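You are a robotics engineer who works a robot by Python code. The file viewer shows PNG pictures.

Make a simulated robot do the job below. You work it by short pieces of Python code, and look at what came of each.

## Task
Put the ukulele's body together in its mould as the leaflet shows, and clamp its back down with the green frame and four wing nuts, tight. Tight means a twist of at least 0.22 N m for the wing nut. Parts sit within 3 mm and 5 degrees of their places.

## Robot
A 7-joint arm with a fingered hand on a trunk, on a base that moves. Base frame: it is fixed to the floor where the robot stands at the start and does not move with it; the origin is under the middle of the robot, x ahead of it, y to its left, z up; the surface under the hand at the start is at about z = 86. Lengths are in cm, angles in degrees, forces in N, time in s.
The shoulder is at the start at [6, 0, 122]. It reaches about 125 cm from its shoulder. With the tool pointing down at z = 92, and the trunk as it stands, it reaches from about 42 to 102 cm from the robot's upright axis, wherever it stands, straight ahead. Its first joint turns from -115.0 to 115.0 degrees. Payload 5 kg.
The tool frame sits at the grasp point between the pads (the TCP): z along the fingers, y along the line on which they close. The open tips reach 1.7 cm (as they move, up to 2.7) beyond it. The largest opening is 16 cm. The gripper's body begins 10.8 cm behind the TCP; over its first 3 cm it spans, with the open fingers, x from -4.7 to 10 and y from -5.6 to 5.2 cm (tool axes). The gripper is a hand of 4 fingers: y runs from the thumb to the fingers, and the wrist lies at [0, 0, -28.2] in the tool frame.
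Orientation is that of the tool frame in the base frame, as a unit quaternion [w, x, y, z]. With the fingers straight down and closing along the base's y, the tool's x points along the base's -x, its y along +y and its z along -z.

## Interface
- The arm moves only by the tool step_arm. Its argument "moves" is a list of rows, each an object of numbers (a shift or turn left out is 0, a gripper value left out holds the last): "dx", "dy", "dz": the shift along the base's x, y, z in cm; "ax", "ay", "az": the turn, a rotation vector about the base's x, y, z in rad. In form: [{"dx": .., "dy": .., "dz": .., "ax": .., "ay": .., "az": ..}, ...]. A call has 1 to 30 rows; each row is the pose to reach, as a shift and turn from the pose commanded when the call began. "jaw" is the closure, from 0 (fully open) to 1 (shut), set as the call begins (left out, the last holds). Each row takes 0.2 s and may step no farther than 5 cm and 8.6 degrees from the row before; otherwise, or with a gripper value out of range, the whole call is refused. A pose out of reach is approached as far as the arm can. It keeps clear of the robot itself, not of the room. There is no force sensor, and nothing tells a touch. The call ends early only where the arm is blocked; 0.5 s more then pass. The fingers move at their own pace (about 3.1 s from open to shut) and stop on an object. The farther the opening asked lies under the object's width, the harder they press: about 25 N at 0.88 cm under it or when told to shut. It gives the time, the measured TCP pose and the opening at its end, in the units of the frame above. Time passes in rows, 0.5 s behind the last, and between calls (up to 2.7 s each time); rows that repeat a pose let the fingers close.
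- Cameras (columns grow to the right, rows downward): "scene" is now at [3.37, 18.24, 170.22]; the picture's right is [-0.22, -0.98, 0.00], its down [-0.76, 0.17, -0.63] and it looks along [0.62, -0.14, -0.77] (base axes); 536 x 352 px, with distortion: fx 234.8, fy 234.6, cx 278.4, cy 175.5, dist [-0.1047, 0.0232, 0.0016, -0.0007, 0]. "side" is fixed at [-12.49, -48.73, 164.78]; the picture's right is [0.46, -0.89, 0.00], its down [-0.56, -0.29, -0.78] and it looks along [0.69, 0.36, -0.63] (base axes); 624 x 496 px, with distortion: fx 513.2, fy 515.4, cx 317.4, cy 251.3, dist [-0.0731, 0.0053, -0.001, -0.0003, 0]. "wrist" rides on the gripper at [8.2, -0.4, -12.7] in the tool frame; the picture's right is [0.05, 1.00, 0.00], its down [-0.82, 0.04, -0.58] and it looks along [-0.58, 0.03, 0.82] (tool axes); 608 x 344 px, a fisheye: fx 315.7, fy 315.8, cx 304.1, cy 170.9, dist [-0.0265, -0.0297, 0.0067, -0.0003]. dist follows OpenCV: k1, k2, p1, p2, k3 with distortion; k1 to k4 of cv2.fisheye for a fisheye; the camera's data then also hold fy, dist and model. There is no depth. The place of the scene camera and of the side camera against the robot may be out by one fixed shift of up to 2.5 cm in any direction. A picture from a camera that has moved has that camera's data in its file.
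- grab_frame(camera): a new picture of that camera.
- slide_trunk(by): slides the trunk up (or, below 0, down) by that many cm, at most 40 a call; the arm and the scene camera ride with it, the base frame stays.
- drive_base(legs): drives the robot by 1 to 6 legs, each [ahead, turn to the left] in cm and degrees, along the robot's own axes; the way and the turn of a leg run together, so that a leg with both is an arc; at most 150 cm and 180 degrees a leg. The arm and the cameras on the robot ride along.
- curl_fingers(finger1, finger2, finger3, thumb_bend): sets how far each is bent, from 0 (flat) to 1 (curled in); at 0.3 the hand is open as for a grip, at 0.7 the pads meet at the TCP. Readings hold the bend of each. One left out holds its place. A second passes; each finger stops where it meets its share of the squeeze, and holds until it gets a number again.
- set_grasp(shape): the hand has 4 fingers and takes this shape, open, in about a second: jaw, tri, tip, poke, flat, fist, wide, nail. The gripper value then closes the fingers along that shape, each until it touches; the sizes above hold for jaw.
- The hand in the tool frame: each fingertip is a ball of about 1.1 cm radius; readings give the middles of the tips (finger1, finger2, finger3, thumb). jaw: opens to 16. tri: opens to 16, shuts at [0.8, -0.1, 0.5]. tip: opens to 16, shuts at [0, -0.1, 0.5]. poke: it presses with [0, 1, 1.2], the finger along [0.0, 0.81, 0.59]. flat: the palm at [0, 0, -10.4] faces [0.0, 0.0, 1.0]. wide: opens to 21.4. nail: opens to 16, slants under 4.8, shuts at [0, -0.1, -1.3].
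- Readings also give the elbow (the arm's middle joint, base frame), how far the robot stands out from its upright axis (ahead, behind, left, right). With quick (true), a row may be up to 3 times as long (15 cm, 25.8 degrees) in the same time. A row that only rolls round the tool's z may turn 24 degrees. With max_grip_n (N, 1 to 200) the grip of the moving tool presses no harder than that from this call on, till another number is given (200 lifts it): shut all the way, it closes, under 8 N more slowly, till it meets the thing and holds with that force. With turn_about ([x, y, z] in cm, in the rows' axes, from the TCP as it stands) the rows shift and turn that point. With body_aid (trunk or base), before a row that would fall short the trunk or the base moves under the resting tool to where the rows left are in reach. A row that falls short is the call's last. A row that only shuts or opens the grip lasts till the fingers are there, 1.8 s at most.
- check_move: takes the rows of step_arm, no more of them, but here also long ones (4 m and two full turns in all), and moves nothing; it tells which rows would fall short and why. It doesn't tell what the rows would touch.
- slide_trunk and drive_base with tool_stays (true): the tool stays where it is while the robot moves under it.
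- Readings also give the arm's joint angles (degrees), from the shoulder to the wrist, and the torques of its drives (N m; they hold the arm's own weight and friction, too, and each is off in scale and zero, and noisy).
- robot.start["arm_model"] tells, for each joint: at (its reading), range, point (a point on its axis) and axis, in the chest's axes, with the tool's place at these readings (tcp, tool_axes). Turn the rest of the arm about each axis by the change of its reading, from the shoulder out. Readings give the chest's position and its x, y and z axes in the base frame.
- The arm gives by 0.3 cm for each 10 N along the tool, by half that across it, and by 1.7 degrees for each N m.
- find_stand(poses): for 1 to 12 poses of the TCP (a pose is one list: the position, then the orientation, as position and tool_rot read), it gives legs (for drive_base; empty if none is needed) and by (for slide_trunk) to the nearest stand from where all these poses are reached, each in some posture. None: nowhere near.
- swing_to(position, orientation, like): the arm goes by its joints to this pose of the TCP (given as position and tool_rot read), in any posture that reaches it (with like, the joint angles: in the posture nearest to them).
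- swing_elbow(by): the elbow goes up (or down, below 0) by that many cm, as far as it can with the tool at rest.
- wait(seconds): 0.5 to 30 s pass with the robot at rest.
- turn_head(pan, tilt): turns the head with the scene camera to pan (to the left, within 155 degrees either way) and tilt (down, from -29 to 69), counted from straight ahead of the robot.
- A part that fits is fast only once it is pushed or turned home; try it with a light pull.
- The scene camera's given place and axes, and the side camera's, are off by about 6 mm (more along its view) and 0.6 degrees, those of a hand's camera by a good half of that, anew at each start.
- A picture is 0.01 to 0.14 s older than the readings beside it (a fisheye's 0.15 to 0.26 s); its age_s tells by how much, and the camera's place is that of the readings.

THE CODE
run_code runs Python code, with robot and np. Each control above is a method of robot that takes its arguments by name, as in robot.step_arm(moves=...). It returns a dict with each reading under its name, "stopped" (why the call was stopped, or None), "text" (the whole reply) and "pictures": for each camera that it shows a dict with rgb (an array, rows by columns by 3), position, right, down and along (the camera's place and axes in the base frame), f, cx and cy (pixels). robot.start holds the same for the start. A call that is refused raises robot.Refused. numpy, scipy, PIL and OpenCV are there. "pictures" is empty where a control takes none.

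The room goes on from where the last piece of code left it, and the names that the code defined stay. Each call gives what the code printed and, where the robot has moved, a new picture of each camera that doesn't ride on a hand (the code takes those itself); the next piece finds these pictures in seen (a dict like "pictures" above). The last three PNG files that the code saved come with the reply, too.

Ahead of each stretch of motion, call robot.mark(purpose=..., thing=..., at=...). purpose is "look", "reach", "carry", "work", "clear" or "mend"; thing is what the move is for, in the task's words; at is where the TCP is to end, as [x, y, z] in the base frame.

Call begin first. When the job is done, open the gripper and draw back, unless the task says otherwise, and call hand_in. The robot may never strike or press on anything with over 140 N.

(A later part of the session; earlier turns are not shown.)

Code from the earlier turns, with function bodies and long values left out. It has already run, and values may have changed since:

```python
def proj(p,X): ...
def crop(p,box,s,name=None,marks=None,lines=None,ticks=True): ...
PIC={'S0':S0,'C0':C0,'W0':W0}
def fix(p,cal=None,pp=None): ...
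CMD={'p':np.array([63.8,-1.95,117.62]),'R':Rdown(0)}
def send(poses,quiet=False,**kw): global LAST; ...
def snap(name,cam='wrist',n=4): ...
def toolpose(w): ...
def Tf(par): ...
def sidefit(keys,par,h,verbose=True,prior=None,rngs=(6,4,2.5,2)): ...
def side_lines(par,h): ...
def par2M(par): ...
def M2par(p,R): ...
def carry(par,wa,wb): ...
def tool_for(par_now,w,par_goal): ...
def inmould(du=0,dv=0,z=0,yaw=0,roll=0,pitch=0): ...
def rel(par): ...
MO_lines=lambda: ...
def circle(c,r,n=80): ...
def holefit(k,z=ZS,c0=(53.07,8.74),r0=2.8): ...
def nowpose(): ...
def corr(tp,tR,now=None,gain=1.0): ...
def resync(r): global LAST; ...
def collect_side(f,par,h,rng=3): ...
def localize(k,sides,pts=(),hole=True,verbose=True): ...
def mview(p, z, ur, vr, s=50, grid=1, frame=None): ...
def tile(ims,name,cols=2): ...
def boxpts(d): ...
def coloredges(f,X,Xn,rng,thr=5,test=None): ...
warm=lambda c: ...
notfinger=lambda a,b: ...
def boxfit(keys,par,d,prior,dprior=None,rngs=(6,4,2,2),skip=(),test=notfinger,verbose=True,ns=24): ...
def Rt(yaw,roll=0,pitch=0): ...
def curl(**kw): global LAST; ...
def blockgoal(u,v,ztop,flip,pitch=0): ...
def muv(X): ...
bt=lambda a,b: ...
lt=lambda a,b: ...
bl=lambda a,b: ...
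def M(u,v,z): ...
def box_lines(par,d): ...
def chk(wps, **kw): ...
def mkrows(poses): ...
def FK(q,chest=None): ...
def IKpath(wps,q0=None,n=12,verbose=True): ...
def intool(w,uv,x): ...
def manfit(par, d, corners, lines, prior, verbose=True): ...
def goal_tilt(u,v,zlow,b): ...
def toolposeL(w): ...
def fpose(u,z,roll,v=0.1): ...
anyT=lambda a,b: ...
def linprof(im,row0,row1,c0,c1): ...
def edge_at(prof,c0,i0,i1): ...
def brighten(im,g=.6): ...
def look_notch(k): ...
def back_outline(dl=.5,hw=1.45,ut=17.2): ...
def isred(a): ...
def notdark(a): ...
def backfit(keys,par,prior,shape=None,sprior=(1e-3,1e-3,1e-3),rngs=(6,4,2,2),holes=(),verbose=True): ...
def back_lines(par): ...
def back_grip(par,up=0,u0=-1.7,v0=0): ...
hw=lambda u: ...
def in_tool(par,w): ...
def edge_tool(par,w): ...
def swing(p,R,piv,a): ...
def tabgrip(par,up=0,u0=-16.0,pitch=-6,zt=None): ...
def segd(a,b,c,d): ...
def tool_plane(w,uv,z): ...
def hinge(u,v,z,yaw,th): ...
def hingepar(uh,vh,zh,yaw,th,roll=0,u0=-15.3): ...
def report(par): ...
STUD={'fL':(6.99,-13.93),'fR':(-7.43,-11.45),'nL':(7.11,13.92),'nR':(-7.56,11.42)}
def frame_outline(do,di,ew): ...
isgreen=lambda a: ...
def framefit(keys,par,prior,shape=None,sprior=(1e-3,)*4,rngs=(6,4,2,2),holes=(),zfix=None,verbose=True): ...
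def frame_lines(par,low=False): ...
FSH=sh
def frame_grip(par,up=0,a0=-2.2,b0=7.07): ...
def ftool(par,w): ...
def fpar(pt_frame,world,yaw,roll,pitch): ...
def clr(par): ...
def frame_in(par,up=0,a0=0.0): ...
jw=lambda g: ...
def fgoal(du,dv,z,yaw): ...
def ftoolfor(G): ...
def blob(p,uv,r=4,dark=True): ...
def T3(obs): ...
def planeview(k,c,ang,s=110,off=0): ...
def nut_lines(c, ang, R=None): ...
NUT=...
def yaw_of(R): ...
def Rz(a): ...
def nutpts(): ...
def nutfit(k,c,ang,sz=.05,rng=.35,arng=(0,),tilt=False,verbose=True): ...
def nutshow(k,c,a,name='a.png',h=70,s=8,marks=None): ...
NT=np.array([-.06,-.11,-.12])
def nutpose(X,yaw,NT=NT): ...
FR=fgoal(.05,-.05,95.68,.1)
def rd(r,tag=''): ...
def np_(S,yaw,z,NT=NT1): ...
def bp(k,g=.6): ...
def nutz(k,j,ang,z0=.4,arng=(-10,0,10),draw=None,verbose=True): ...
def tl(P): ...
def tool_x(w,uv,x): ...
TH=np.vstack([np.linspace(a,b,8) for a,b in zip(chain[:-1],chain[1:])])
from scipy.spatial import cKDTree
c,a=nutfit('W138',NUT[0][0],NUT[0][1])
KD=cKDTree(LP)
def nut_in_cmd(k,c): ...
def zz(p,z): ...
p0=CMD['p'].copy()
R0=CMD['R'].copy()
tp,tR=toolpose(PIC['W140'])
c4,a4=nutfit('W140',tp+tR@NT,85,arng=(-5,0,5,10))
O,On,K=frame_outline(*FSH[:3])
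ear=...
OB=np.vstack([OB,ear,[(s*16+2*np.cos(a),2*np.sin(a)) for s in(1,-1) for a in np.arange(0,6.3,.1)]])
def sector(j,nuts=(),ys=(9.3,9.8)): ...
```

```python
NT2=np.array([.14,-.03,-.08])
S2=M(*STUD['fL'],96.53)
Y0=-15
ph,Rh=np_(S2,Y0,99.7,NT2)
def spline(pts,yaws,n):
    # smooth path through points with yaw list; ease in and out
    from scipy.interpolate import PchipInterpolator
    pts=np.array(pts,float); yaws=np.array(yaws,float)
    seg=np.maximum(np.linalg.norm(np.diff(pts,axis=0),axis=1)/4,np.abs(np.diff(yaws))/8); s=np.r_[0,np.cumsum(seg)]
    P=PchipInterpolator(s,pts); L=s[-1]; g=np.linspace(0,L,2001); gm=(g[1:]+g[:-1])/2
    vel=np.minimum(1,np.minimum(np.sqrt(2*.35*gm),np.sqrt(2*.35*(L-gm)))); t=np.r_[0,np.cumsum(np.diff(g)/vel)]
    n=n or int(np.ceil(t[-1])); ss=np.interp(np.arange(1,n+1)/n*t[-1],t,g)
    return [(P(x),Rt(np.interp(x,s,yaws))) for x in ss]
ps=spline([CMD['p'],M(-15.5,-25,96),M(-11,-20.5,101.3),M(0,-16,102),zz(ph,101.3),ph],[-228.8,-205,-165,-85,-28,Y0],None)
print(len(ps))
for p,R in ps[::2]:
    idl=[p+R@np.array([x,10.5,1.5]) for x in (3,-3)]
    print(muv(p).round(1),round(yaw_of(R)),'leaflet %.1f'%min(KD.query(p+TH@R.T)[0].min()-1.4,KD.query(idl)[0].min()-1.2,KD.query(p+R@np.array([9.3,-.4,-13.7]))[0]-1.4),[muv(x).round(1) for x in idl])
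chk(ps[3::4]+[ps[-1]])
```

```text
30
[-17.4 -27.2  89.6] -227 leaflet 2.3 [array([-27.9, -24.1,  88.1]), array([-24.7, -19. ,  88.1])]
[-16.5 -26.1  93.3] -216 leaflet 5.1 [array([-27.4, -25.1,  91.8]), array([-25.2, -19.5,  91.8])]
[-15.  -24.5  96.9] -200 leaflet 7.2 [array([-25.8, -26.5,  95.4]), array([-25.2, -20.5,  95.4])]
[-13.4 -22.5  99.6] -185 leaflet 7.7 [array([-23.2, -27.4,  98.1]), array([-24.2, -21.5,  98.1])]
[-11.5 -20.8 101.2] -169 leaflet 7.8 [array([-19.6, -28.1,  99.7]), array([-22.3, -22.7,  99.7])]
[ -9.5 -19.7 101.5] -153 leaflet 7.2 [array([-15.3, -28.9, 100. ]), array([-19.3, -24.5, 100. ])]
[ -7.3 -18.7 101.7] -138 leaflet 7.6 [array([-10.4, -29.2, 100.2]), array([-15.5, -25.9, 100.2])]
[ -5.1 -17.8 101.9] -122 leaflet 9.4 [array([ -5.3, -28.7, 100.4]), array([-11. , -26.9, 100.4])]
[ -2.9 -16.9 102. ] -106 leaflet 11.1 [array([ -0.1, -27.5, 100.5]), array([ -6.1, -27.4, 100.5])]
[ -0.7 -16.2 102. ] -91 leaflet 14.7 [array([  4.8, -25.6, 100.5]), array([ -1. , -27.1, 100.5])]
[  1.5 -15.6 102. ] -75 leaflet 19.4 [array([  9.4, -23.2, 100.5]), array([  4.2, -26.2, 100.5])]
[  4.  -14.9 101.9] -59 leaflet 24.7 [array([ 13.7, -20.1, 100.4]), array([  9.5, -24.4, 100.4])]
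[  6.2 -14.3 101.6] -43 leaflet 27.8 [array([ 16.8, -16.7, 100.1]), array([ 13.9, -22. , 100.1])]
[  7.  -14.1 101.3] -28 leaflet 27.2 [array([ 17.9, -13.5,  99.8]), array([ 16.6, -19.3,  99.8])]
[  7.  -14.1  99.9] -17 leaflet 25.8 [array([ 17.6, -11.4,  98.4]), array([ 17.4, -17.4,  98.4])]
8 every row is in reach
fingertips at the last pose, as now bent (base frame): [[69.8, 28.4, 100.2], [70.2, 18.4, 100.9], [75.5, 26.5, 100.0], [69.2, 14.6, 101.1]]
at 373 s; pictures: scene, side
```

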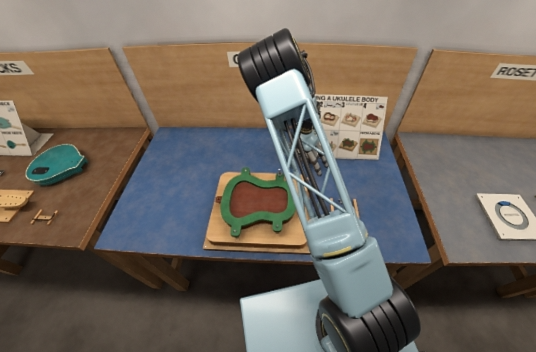

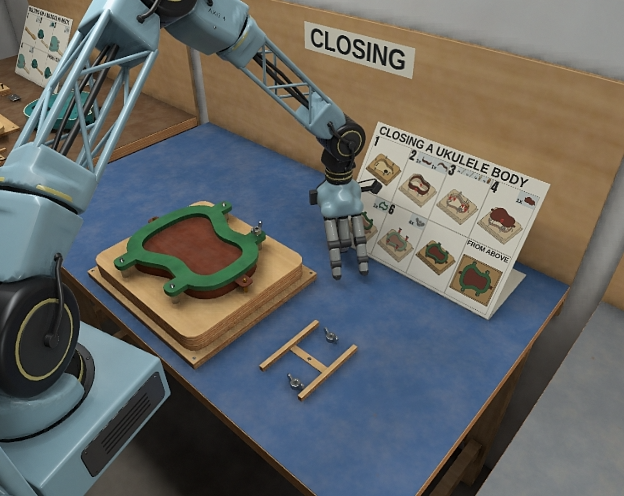

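```python
r=send(ps,jaw=1-.9/16)
def studcheck(k,j,NTg,draw='a.png',ang=None):
    w=PIC[k]; tp,tR=toolpose(w)
    par,_=framefit([k],FR,[.5,.5,.5,1,.3,.3])
    dz=par[2]-FR[2]
    c,a=nutfit(k,tp+tR@np.array(NTg),ang if ang is not None else yaw_of(tR),arng=(-8,0,8))
    X=M(*STUD[j],96.53+dz); uv=np.ravel(proj(fix(w),X)); print('stud pred',uv.round(1),'dz',round(dz,2))
    crop(bp(k),(uv[0]-40,uv[1]-30,uv[0]+40,uv[1]+95),9,draw,lines=nut_lines(c,a))
    return c,a,dz
snap('W141','wrist')
c5,a5,dz=studcheck('W141','fL',NT2,ang=Y0-44)
```

```text
t 379.6 pos [69.74 16.74 99.65] err [ 0.01  0.01 -0.05] roterr [-0.1   0.13  0.05] gap 1.34 stopped None
   q [-2.8, 36.7, 15.5, 103.8, -14.0, 41.4, -48.7] tau [-0.33, -46.01, 3.64, -12.45, 0.08, -0.19, -0.05]
   tips [[3.03, 9.6, 0.35], [-0.02, 1.57, -1.2], [-3.01, 9.52, 0.4], [0.06, -2.07, -1.39]] bend [0.26, 0.72, 0.26, 0.56]
[-0.08 -0.06  4.1  -0.06  0.08 -0.23] [0.93 2.33 1.73 1.16] [('W141', 109, 0.46)]
W141 nut [  6.89 -13.81  99.78] ang -58.2 tilt [] in tool [ 0.15 -0.06 -0.08] rel ang -43.2 score 0.38
stud pred [302.3 134.1] dz 0.19
at 380 s; pictures: scene, side, a.png
```

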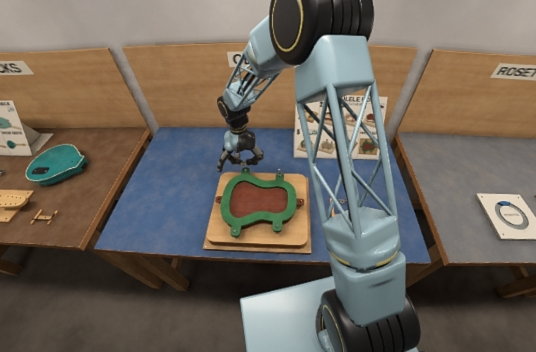

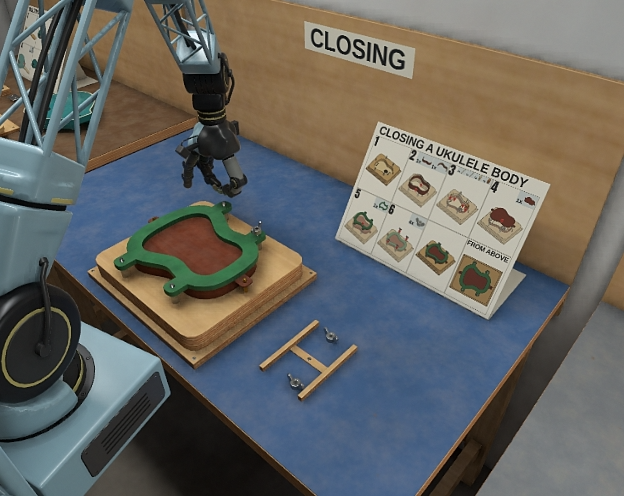

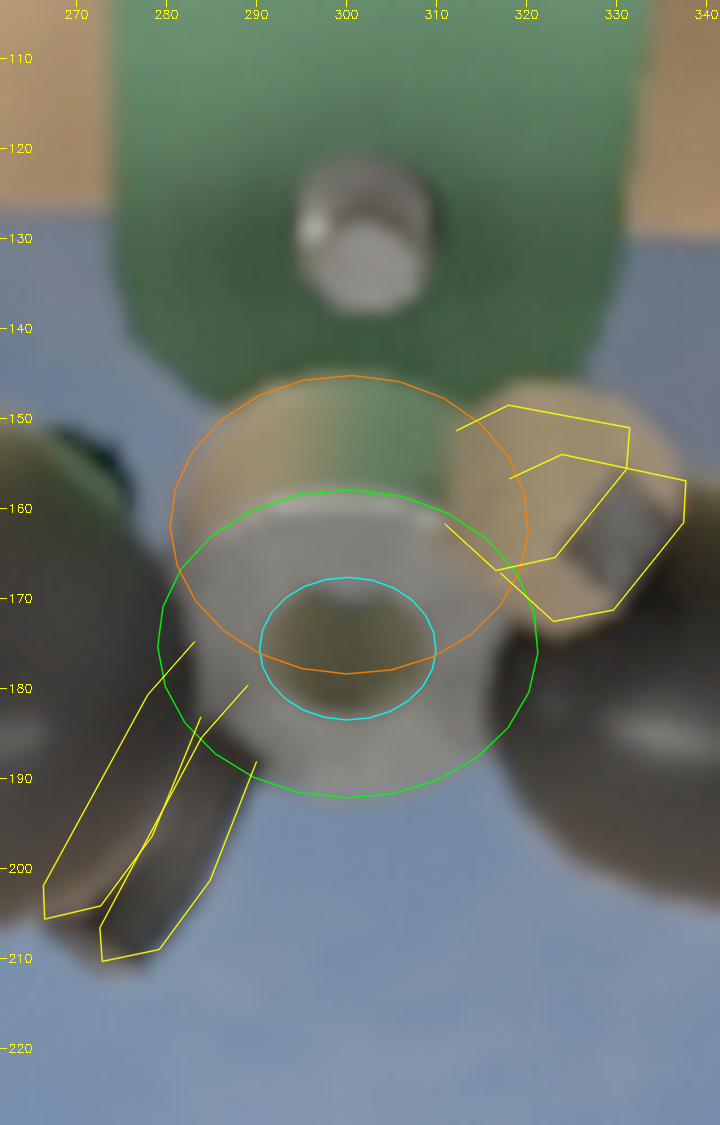

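```python
def stud_off(k,uv,hole,zc):
    w=PIC[k]; n=tool_plane(w,hole,-.1-1.08)
    for t in (-.2,-.1,0): 
        s=tool_plane(w,uv,zc+t-96.53); print(k,'true z',round(zc+t,2),'stud',s.round(2),'nut',n.round(2),'diff',(s-n)[:2].round(2))
stud_off('W134',(300.2,133.8),(299,180),99.81)
stud_off('W141',(302.4,133.2),(300.0,175.7),99.7)
```

```text
W134 true z 99.61 stud [-0.03 -0.08  3.08] nut [-0.08 -0.1  -1.18] diff [0.06 0.02]
W134 true z 99.71 stud [-0.08 -0.07  3.18] nut [-0.08 -0.1  -1.18] diff [0.   0.02]
W134 true z 99.81 stud [-0.13 -0.07  3.28] nut [-0.08 -0.1  -1.18] diff [-0.05  0.02]
W141 true z 99.5 stud [0.08 0.04 2.97] nut [ 0.16 -0.06 -1.18] diff [-0.08  0.1 ]
W141 true z 99.6 stud [0.03 0.05 3.07] nut [ 0.16 -0.06 -1.18] diff [-0.13  0.11]
W141 true z 99.7 stud [-0.03  0.05  3.17] nut [ 0.16 -0.06 -1.18] diff [-0.19  0.11]
at 380 s; pictures: none, as the robot has not moved
```

```python
NT2=np.array([.15,-.06,0.])
S2c=CMD['p']+CMD['R']@np.array([.15-.12,-.06+.09,0]); print(S2c,S2)
r=send([np_(S2c,Y0,z,NT2) for z in (99.0,98.0,97.2,96.8,96.5,96.3,96.17,96.17)])
snap('W142','wrist')
nutz('W142','fL',-58,z0=.6,draw='a.png')
a=crop(bp('W141'),(260,125,340,225),8); b=crop(bp('W142'),(260,125,340,225),8); tile([a,b],'b.png')
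```

```text
[69.71 16.76 99.7 ] [69.59 16.73 96.53]
t 381.7 pos [69.91 16.87 96.09] err [ 0.04  0.09 -0.08] roterr [-0.1   0.13 -0.06] gap 1.45 stopped None
   q [-3.6, 39.7, 14.6, 103.9, -15.0, 38.4, -47.8] tau [1.21, -44.05, 2.24, -9.85, -0.15, 0.42, 0.22]
   tips [[3.04, 10.62, -0.2], [-0.02, 1.57, -1.2], [-3.0, 10.79, -0.14], [0.06, -2.07, -1.39]] bend [0.18, 0.72, 0.16, 0.56]
[-0.   -0.11  4.06 -0.07  0.05 -0.22] [0.93 2.33 1.73 1.16] [('W142', 83, 0.47)]
W142 nut [  7.09 -13.87  96.43] ang -58.0 tilt [] in tool [ 0.27  0.02 -0.33] rel ang -42.8 score 0.42
W142 nut underside over frame 0.35 lateral [0.01 0.06] wing angle -58.0 tool over frame 0.27
at 382 s; pictures: scene, side, a.png, b.png
```

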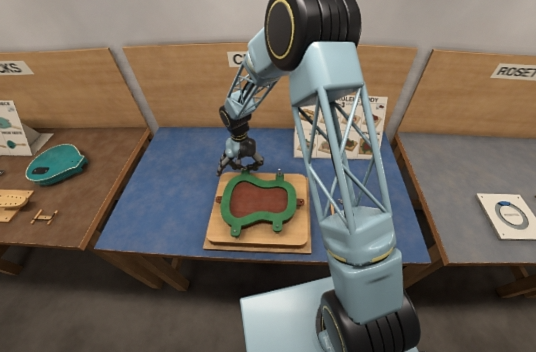

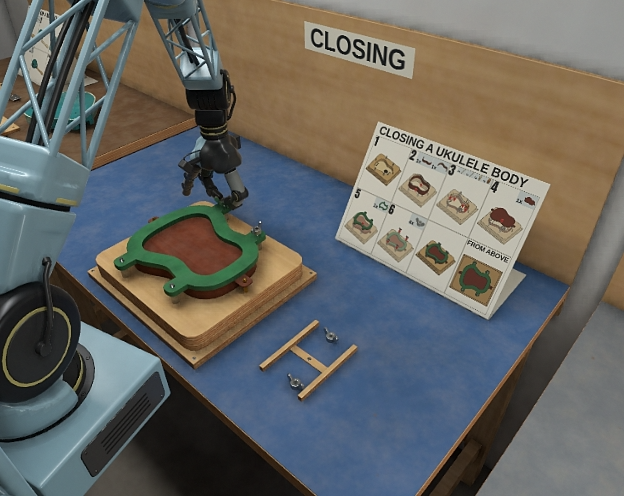

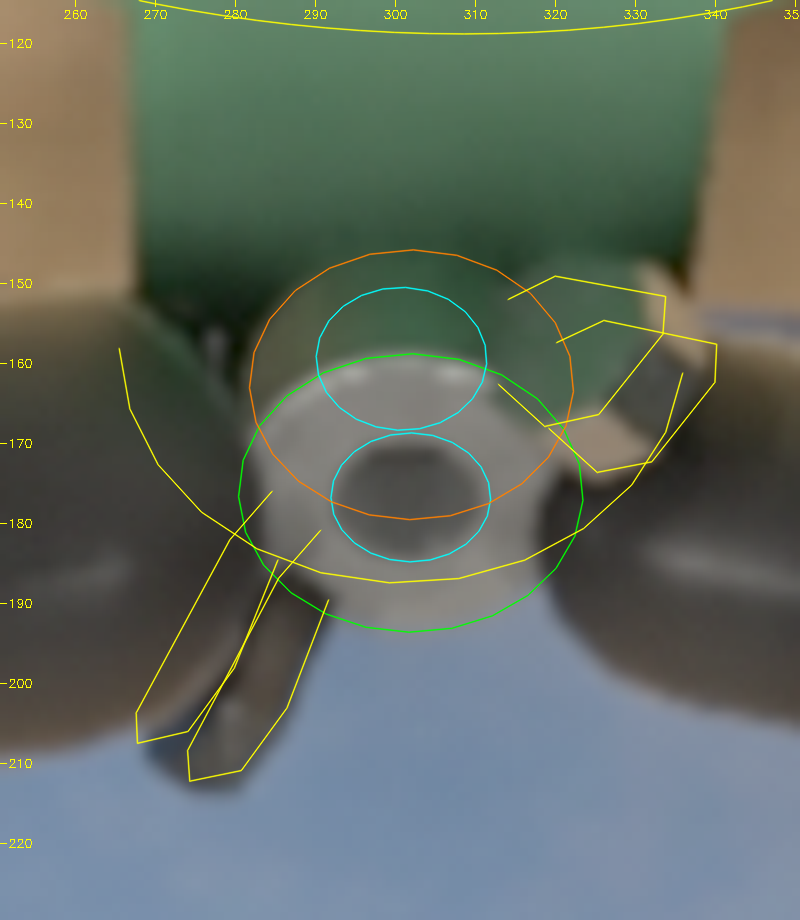

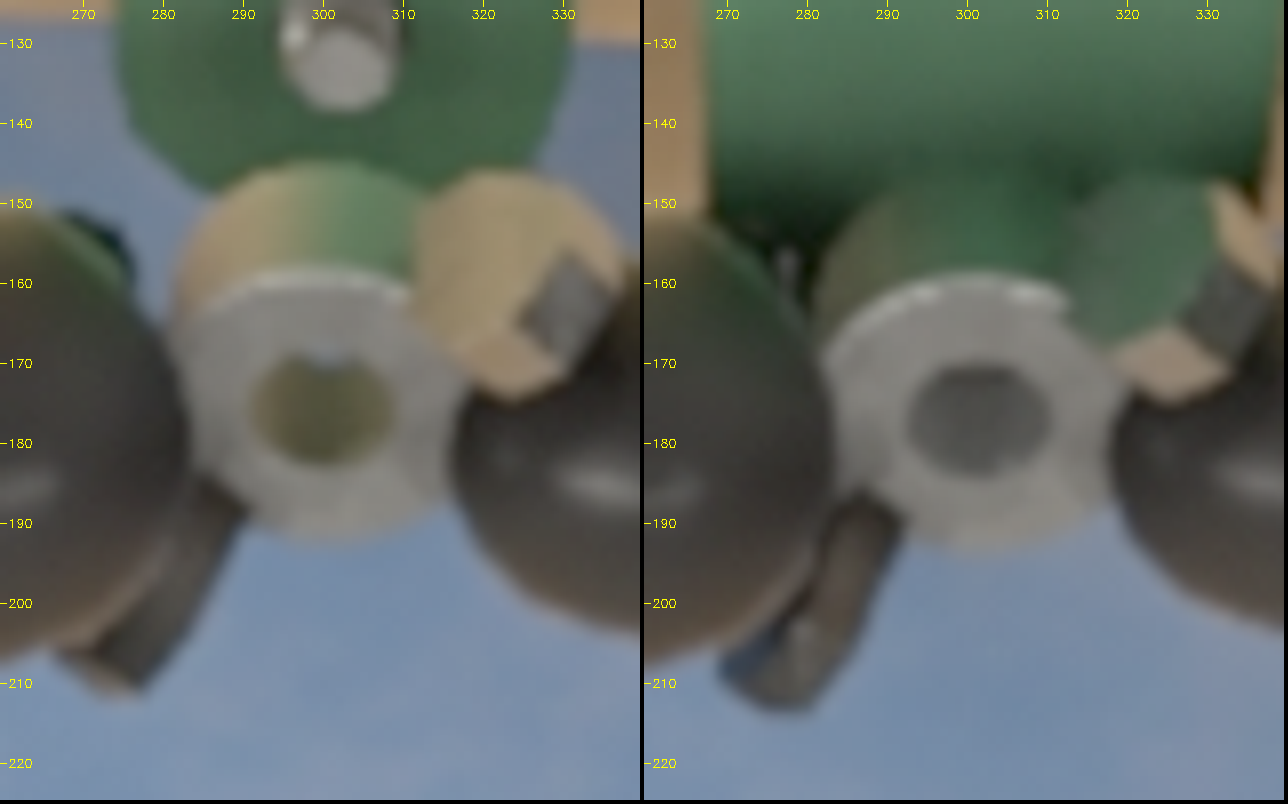

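```python
NT2=np.array([.1,-.04,0.])
S2c=CMD['p']+CMD['R']@NT2; S2c[:2]=(2*S2c[:2]+S2[:2])/3
robot.mark(purpose='work',thing='wing nut',at=list(np.round(np_(S2c,-178,96.0,NT2)[0],2)))
ys=np.linspace(Y0,-178,21)[1:]
ps=[np_(S2c,y,96.12-0.1*i/19,NT2) for i,y in enumerate(ys)]
r=send(ps+[ps[-1]]+[np_(S2c,-178,z,NT2) for z in (96.3,96.6,96.6)])
snap('W143','wrist')
crop(bp('W143'),(240,100,360,240),8,'b.png')
nutz('W143','fL',-178-20,z0=.4,arng=np.arange(-30,61,10),draw='a.png')
```

```text
t 387.0 pos [69.74 16.65 96.52] err [ 0.13 -0.07 -0.08] roterr [ 0.34  0.01 -0.17] gap 1.19 stopped None
   q [-34.0, 41.0, -26.2, 104.4, 26.7, 40.9, 81.3] tau [-0.34, -46.51, -3.7, -12.21, 0.32, 0.17, 0.05]
   tips [[2.95, 9.4, 0.49], [-0.01, 1.51, -1.26], [-2.97, 9.51, 0.44], [0.05, -1.95, -1.42]] bend [0.27, 0.73, 0.26, 0.57]
[ 0.02  0.02  4.21 -0.45  0.36 -0.33] [0.93 2.33 1.73 1.16] [('W143', 98, 0.46)]
W143 nut [  6.97 -13.8   96.33] ang -216.5 tilt [] in tool [ 0.02 -0.02  0.29] rel ang -38.1 score 0.376
W143 nut underside over frame 0.61 lateral [-0.    0.07] wing angle -216.5 tool over frame 0.69
at 387 s; pictures: scene, side, b.png, a.png
```

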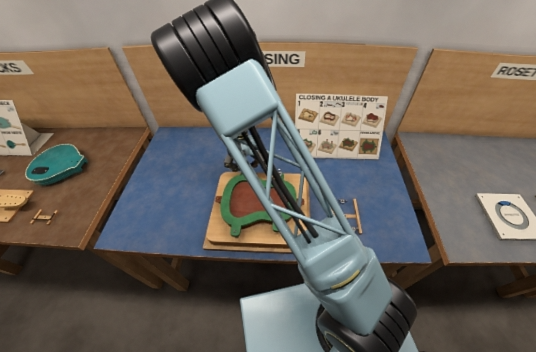

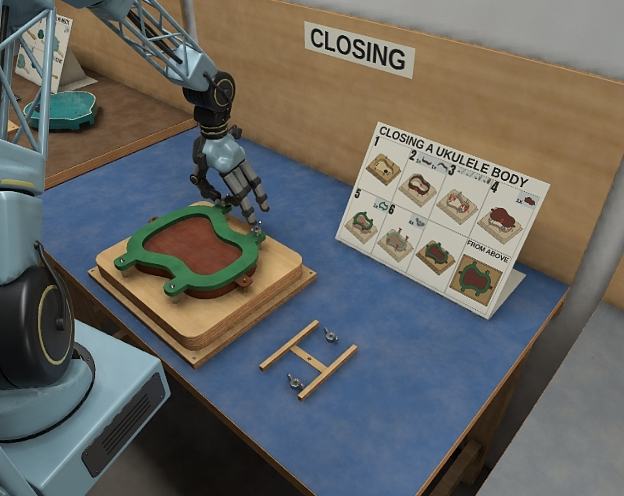

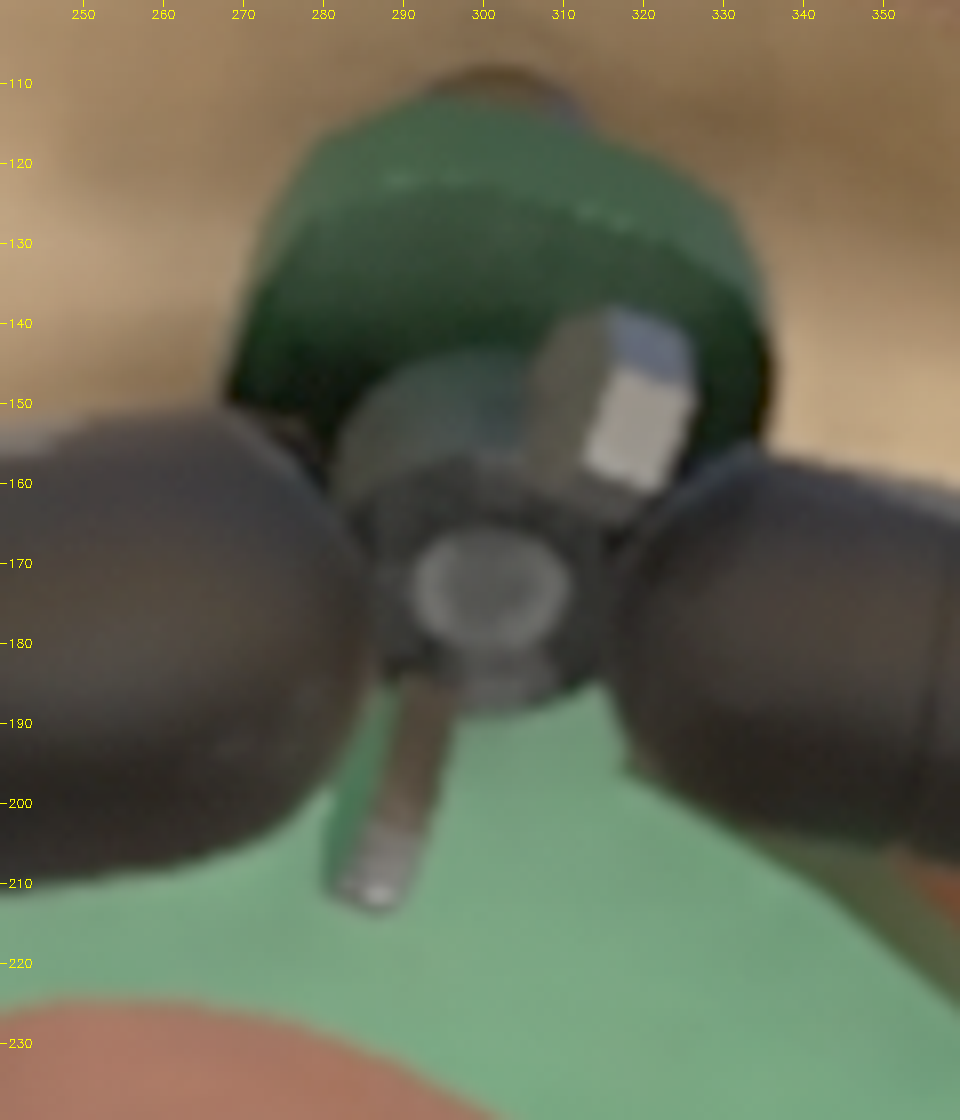

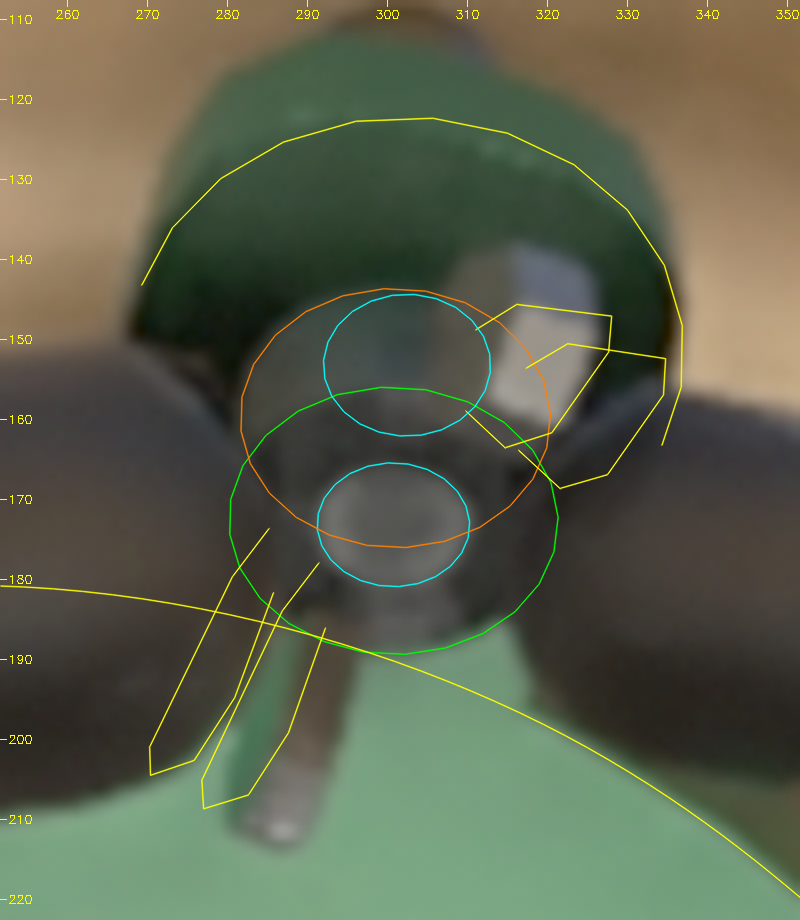

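```python
YA=68-180
ph,Rh=nutpose(NUT[2][0],YA); ph[2]=89.6
p1=zz(CMD['p'],101.3)
ps=spline([CMD['p'],p1,M(-10,-11,102),M(-27,-7,98.5),M(-33.5,-5.9,93),ph],[-178,-176,-150,-124,-114,YA],None)
for p,R in ps:
    idl=[p+R@np.array([x,12.4,-.3]) for x in (3,-3)]
    print(muv(p).round(1),round(yaw_of(R)),[muv(x).round(1) for x in idl])
chk(ps[3::4]+[ps[-1]])
robot.mark(purpose='reach',thing='wing nut',at=list(np.round(ph,1)))
r=send([(CMD['p'].copy(),CMD['R'].copy())]+ps+[ps[-1]]*2,jaw=1-3.2/16)
snap('W144','wrist')
c,a=nutfit('W144',NUT[2][0],NUT[2][1],rng=.5,arng=(-8,0,8))
crop(bp('W144'),(0,0,608,344),3,'a.png',lines=nut_lines(c,a))
```

```text
[  7.  -14.   97.6] -178 [array([ -4. , -20.5,  97.9]), array([ -5.8, -14.8,  97.9])]
[  7.  -14.  100.2] -177 [array([ -3.9, -20.7, 100.5]), array([ -5.7, -15. , 100.5])]
[  6.7 -13.9 101.4] -174 [array([ -3.8, -21.2, 101.7]), array([ -5.9, -15.6, 101.7])]
[  4.  -13.5 101.7] -168 [array([ -5.6, -21.8, 102. ]), array([ -8.4, -16.5, 102. ])]
[ -0.4 -12.7 101.9] -162 [array([ -9.2, -22. , 102.2]), array([-12.5, -17. , 102.2])]
[ -5.5 -11.8 102. ] -156 [array([-13.3, -22. , 102.3]), array([-17.1, -17.3, 102.3])]
[-10. -11. 102.] -150 [array([-16.7, -21.9, 102.3]), array([-20.9, -17.6, 102.3])]
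[-13.9 -10.1 101.8] -144 [array([-19.4, -21.6, 102.1]), array([-24.1, -17.8, 102.1])]
[-17.8  -9.2 101.2] -139 [array([-22.1, -21.2, 101.5]), array([-27.1, -17.9, 101.5])]
[-21.6  -8.2 100.3] -133 [array([-24.7, -20.6, 100.6]), array([-30. , -17.8, 100.6])]
[-25.2  -7.4  99.2] -127 [array([-27.1, -20. ,  99.5]), array([-32.7, -17.7,  99.5])]
[-28.6  -6.7  97.7] -122 [array([-29.4, -19.4,  98. ]), array([-35.1, -17.7,  98. ])]
[-32.   -6.1  95.2] -117 [array([-31.7, -18.8,  95.5]), array([-37.6, -17.5,  95.5])]
[-33.7  -5.9  92.5] -114 [array([-32.6, -18.6,  92.8]), array([-38.5, -17.7,  92.8])]
[-34.1  -5.9  90.4] -112 [array([-32.7, -18.6,  90.7]), array([-38.7, -17.8,  90.7])]
[-34.1  -5.9  89.6] -112 [array([-32.7, -18.6,  89.9]), array([-38.6, -17.9,  89.9])]
5 every row is in reach
fingertips at the last pose, as now bent (base frame): [[61.1, -21.6, 89.1], [52.7, -21.5, 90.8], [59.0, -27.2, 89.1], [49.4, -20.1, 91.0]]
Traceback (most recent call last):
  File "code235", line 10, in <module>
    r=send([(CMD['p'].copy(),CMD['R'].copy())]+ps+[ps[-1]]*2,jaw=1-3.2/16)
  File "code9", line 21, in send
    r=robot.step_arm(moves=mkrows(ch),**kw); LAST=r
Refused: row 7 steps farther than a row can; nothing moved
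at 387 s; pictures: scene, side
```

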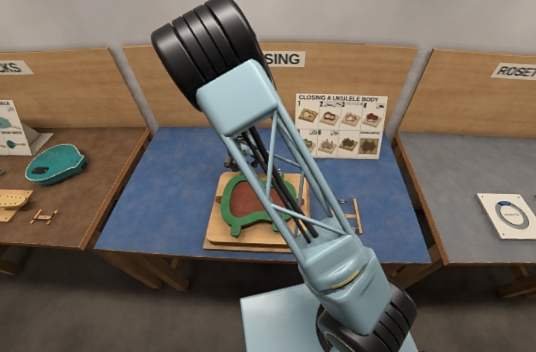

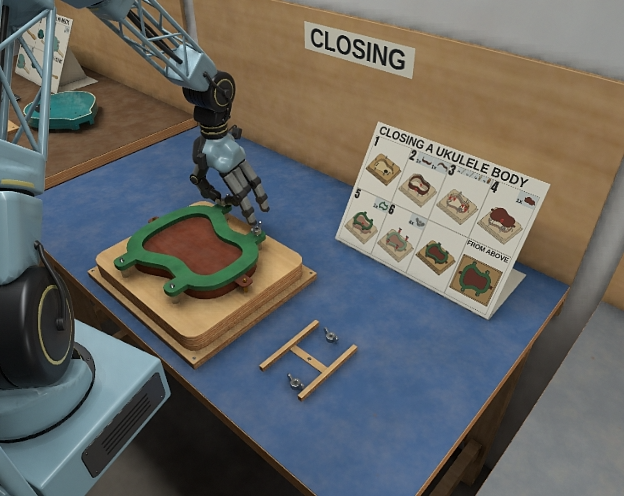

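```python
ps=spline([CMD['p'],p1,M(-10,-11,102),M(-27,-7,98.5),M(-33.5,-5.9,93),ph],[-178,-176,-150,-124,-114,YA],19)
r=send([(CMD['p'].copy(),CMD['R'].copy())]+ps+[ps[-1]]*2,jaw=1-3.2/16)
snap('W144','wrist')
c,a=nutfit('W144',NUT[2][0],NUT[2][1],rng=.5,arng=(-8,0,8))
crop(bp('W144'),(0,0,608,344),3,'a.png',lines=nut_lines(c,a))
```

```text
t 392.6 pos [ 51.32 -20.94  89.53] err [ 0.07 -0.   -0.07] roterr [ 0.1   0.06 -0.02] gap 3.29 stopped None
   q [18.4, 35.1, -7.6, 128.0, 14.8, 17.7, -16.4] tau [0.41, -39.4, 0.57, -6.45, 0.16, -0.03, 0.0]
   tips [[2.98, 12.47, -1.48], [-0.01, 2.74, -1.19], [-2.98, 12.32, -1.47], [0.05, -2.89, -1.47]] bend [0.01, 0.67, 0.02, 0.52]
W144 nut [-34.29  -5.78  86.01] ang 67.5 tilt [] in tool [-0.15 -0.02  3.61] rel ang -0.4 score 0.66
at 393 s; pictures: scene, side, a.png
```

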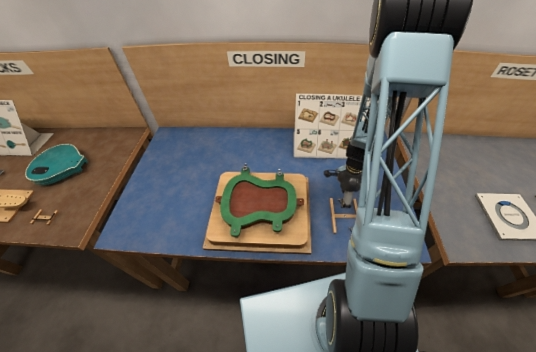

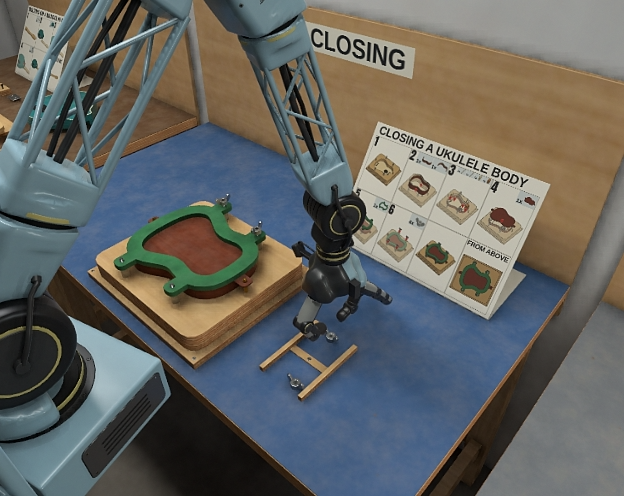

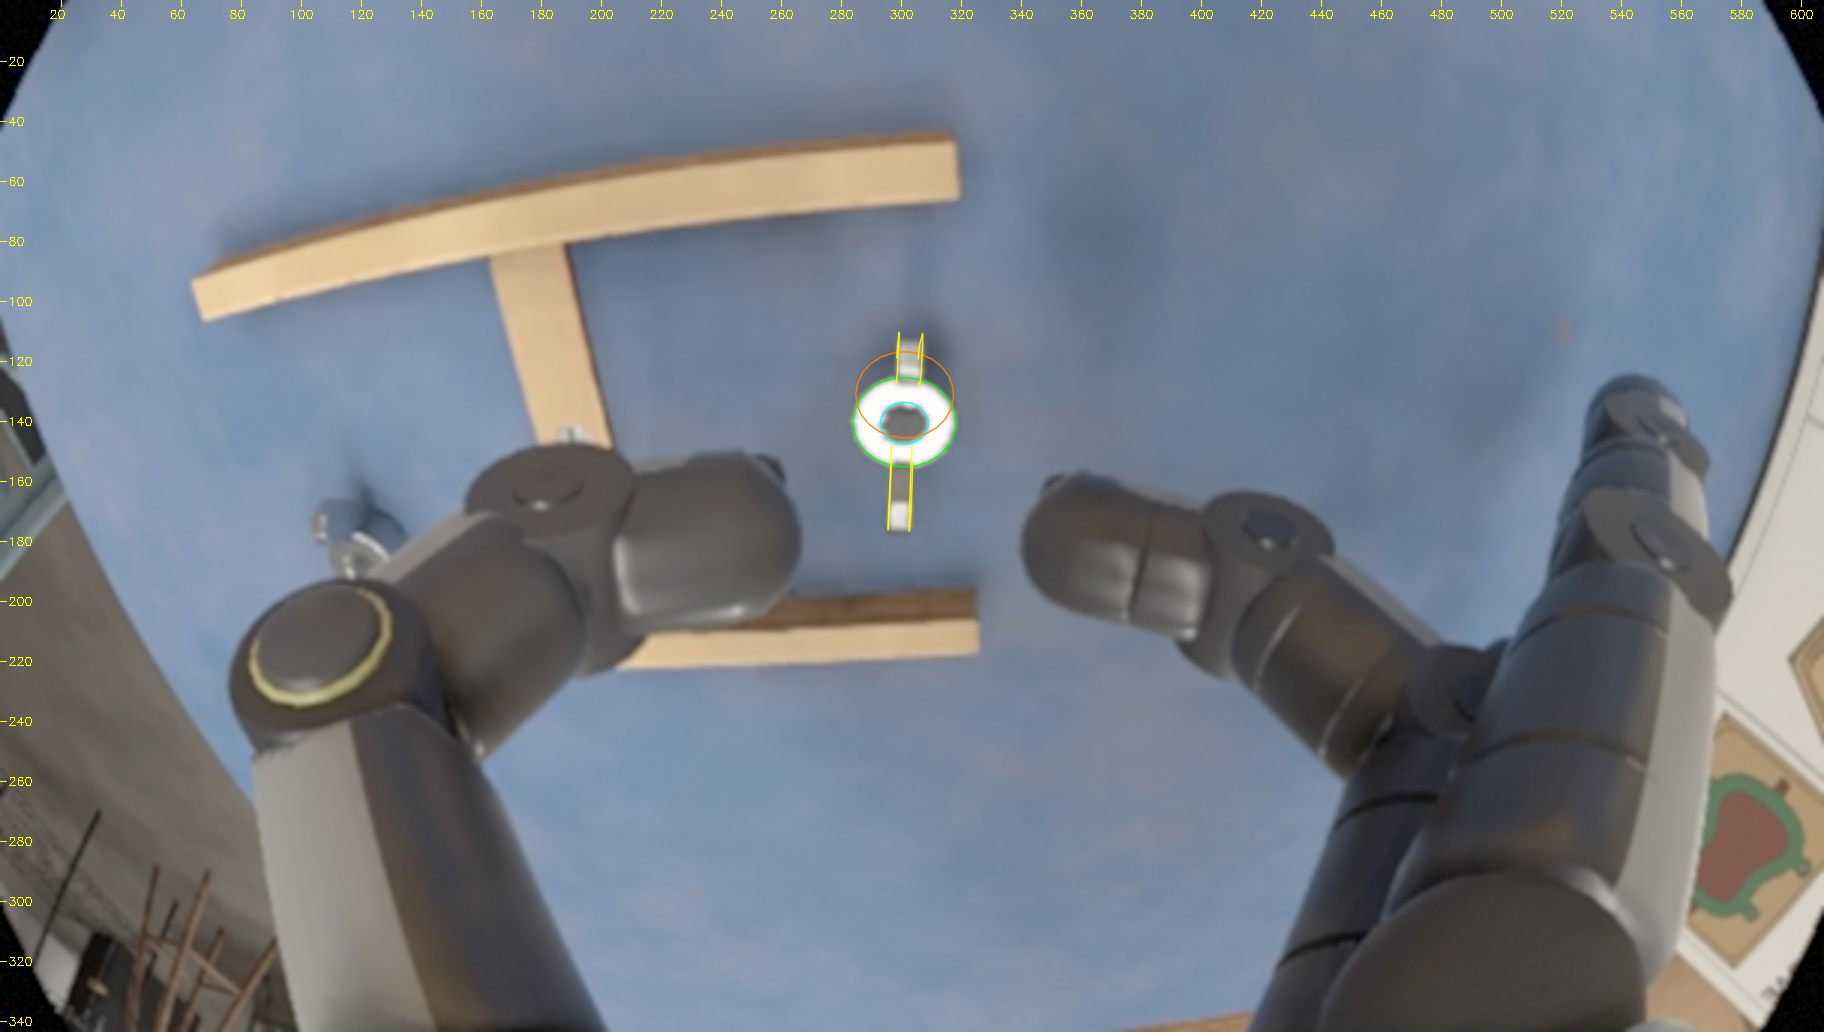

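```python
cn=(c+2*nut_in_cmd('W144',c))/3
p,R=nutpose(cn,YA,np.array([-.1,-.1,-.12]))
robot.mark(purpose='reach',thing='wing nut',at=list(np.round(zz(p,85.85),1)))
r=send([(zz(p,z),R) for z in (89.0,88.0,87.1,86.4,86.0,85.85)])
robot.mark(purpose='carry',thing='wing nut',at=list(np.round(M(*STUD['nL'],99.8),1)))
r=send([(zz(p,85.85),R)]*4+[(zz(p,z),R) for z in (86.65,87.45,88.25,89.05,89.05,89.05)],jaw=1,max_grip_n=7)
snap('W145','wrist')
tp,tR=toolpose(PIC['W145'])
c4,a4=nutfit('W145',tp+tR@NT,68,arng=(-5,0,5))
nutfit('W145',tp+tR@NT,a4,tilt=True)
crop(bp('W145'),(200,100,400,260),7,'a.png',lines=nut_lines(c4,a4))
S3=M(*STUD['nL'],96.53)
for Y0 in (130,115):
    ph,Rh=np_(S3,Y0,99.7,NT)
    ps=spline([CMD['p'],M(-32,-4.5,97),M(-22,1,101.5),M(-8,8,102),zz(ph,101.3),ph],[YA,-92,-45,25,Y0-12,Y0],None)
    st=[np_(S3,y,96.1,NT) for y in np.linspace(Y0,-25,6)]
    chk(ps[3::4]+[ps[-1]]+st)
```

```text
t 394.2 pos [ 51.31 -20.85  85.86] err [0.04 0.16 0.01] roterr [ 0.1   0.06 -0.02] gap 3.33 stopped None
   q [20.2, 39.5, -5.6, 127.4, 15.5, 13.7, -17.2] tau [0.32, -39.05, 0.01, -4.82, 0.08, 0.0, -0.03]
   tips [[2.98, 12.47, -1.48], [-0.01, 2.74, -1.19], [-2.98, 12.32, -1.47], [0.05, -2.89, -1.47]] bend [0.01, 0.67, 0.02, 0.52]
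t 396.7 pos [ 51.37 -20.93  89.07] err [0.1  0.08 0.02] roterr [ 0.1   0.06 -0.02] gap 1.45 stopped None
   q [18.8, 35.7, -7.2, 127.9, 14.7, 17.1, -16.4] tau [0.55, -38.85, -1.11, -6.68, 0.08, -0.09, 0.06]
   tips [[2.97, 9.69, 0.5], [-0.02, 1.52, -1.2], [-3.07, 9.97, 0.3], [0.07, -2.05, -1.34]] bend [0.25, 0.72, 0.24, 0.56]
W145 nut [-34.29  -5.86  89.11] ang 67.8 tilt [] in tool [-0.11 -0.05 -0.07] rel ang -0.1 score 0.6
W145 nut [-34.26  -5.95  89.13] ang 66.7 tilt [-0.4 -3.7] in tool [-0.07  0.04 -0.1 ] rel ang -1.2 score 0.609
15 every row is in reach
fingertips at the last pose, as now bent (base frame): [[44.1, 34.3, 95.7], [43.4, 25.7, 97.3], [49.6, 31.9, 95.8], [41.8, 22.3, 97.5]]
15 every row is in reach
fingertips at the last pose, as now bent (base frame): [[44.1, 34.3, 95.7], [43.4, 25.7, 97.3], [49.6, 31.9, 95.8], [41.8, 22.3, 97.5]]
at 397 s; pictures: scene, side, a.png
```

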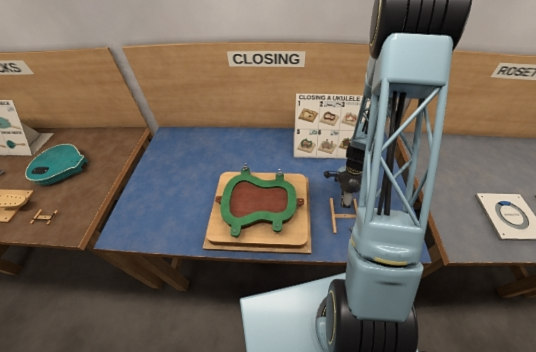

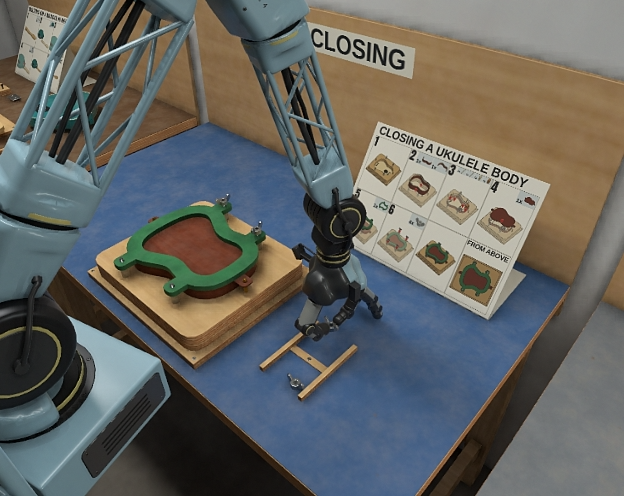

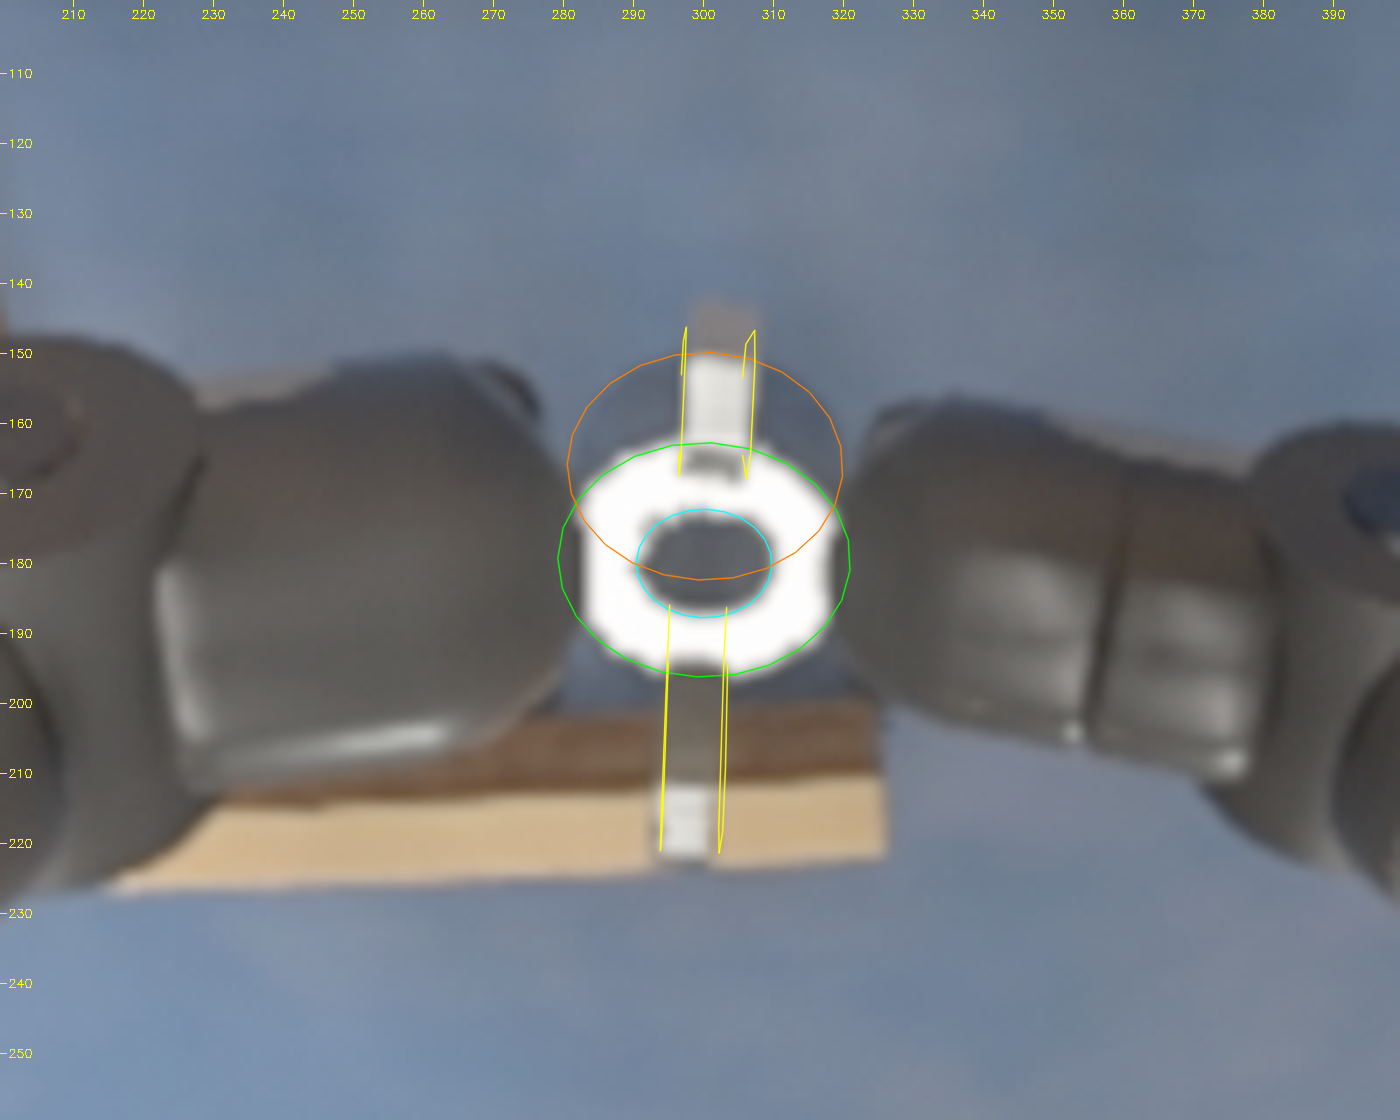

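```python
def spline(pts,yaws,n=None,vm=3.8,wm=8.4,ac=.4):
    from scipy.interpolate import PchipInterpolator
    pts=np.array(pts,float); yaws=np.array(yaws,float)
    seg=np.maximum(np.linalg.norm(np.diff(pts,axis=0),axis=1)/vm,np.abs(np.diff(yaws))/wm); s=np.r_[0,np.cumsum(seg)]
    P=PchipInterpolator(s,pts); g=np.linspace(0,s[-1],2001); Q=P(g); Y=np.interp(g,s,yaws)
    ds=np.maximum(np.linalg.norm(np.diff(Q,axis=0),axis=1)/4.6,np.maximum(np.abs(np.diff(Y))/wm,np.diff(g)*.8)); G=np.r_[0,np.cumsum(ds)]; L=G[-1]; gm=(G[1:]+G[:-1])/2
    vel=np.minimum(1,np.minimum(np.sqrt(2*ac*gm),np.sqrt(2*ac*(L-gm)))); t=np.r_[0,np.cumsum(ds/vel)]
    n=n or int(np.ceil(t[-1])); ss=np.interp(np.arange(1,n+1)/n*t[-1],t,g)
    return [(P(x),Rt(np.interp(x,s,yaws))) for x in ss]
NT3=np.array([-.1,-.06,0]); Y0=118
S3=M(7.1,13.96,96.53)
ph,Rh=np_(S3,Y0,99.7,NT3)
ps=spline([CMD['p'],M(-32,-4.5,97),M(-22,1,101.5),M(-8,8,102),zz(ph,101.3),ph],[YA,-88,-42,25,Y0-12,Y0])
print(len(ps))
r=send(ps,jaw=1-.9/16)
snap('W146','wrist')
c5,a5,dz=studcheck('W146','nL',NT3,ang=Y0)
```

```text
30
t 403.2 pos [42.68 24.03 99.67] err [ 0.02  0.11 -0.03] roterr [ 0.1  -0.06 -0.01] gap 1.36 stopped None
   q [6.5, 25.6, 45.0, 136.0, -37.0, 30.6, -139.2] tau [0.67, -28.03, 5.54, -7.28, 0.03, -0.08, -0.09]
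   tips [[3.0, 9.49, 0.4], [0.0, 1.78, -1.26], [-3.03, 9.62, 0.39], [0.07, -2.05, -1.34]] bend [0.27, 0.72, 0.26, 0.56]
[ 0.14 -0.01  4.14  0.41 -0.17 -0.15] [0.93 2.33 1.73 1.16] [('W146', 104, 0.3)]
W146 nut [ 7.4  14.04 99.62] ang 116.4 tilt [] in tool [-0.14 -0.05  0.04] rel ang -1.5 score 0.465
stud pred [302.6 132.6] dz 0.23
at 403 s; pictures: scene, side, a.png
```

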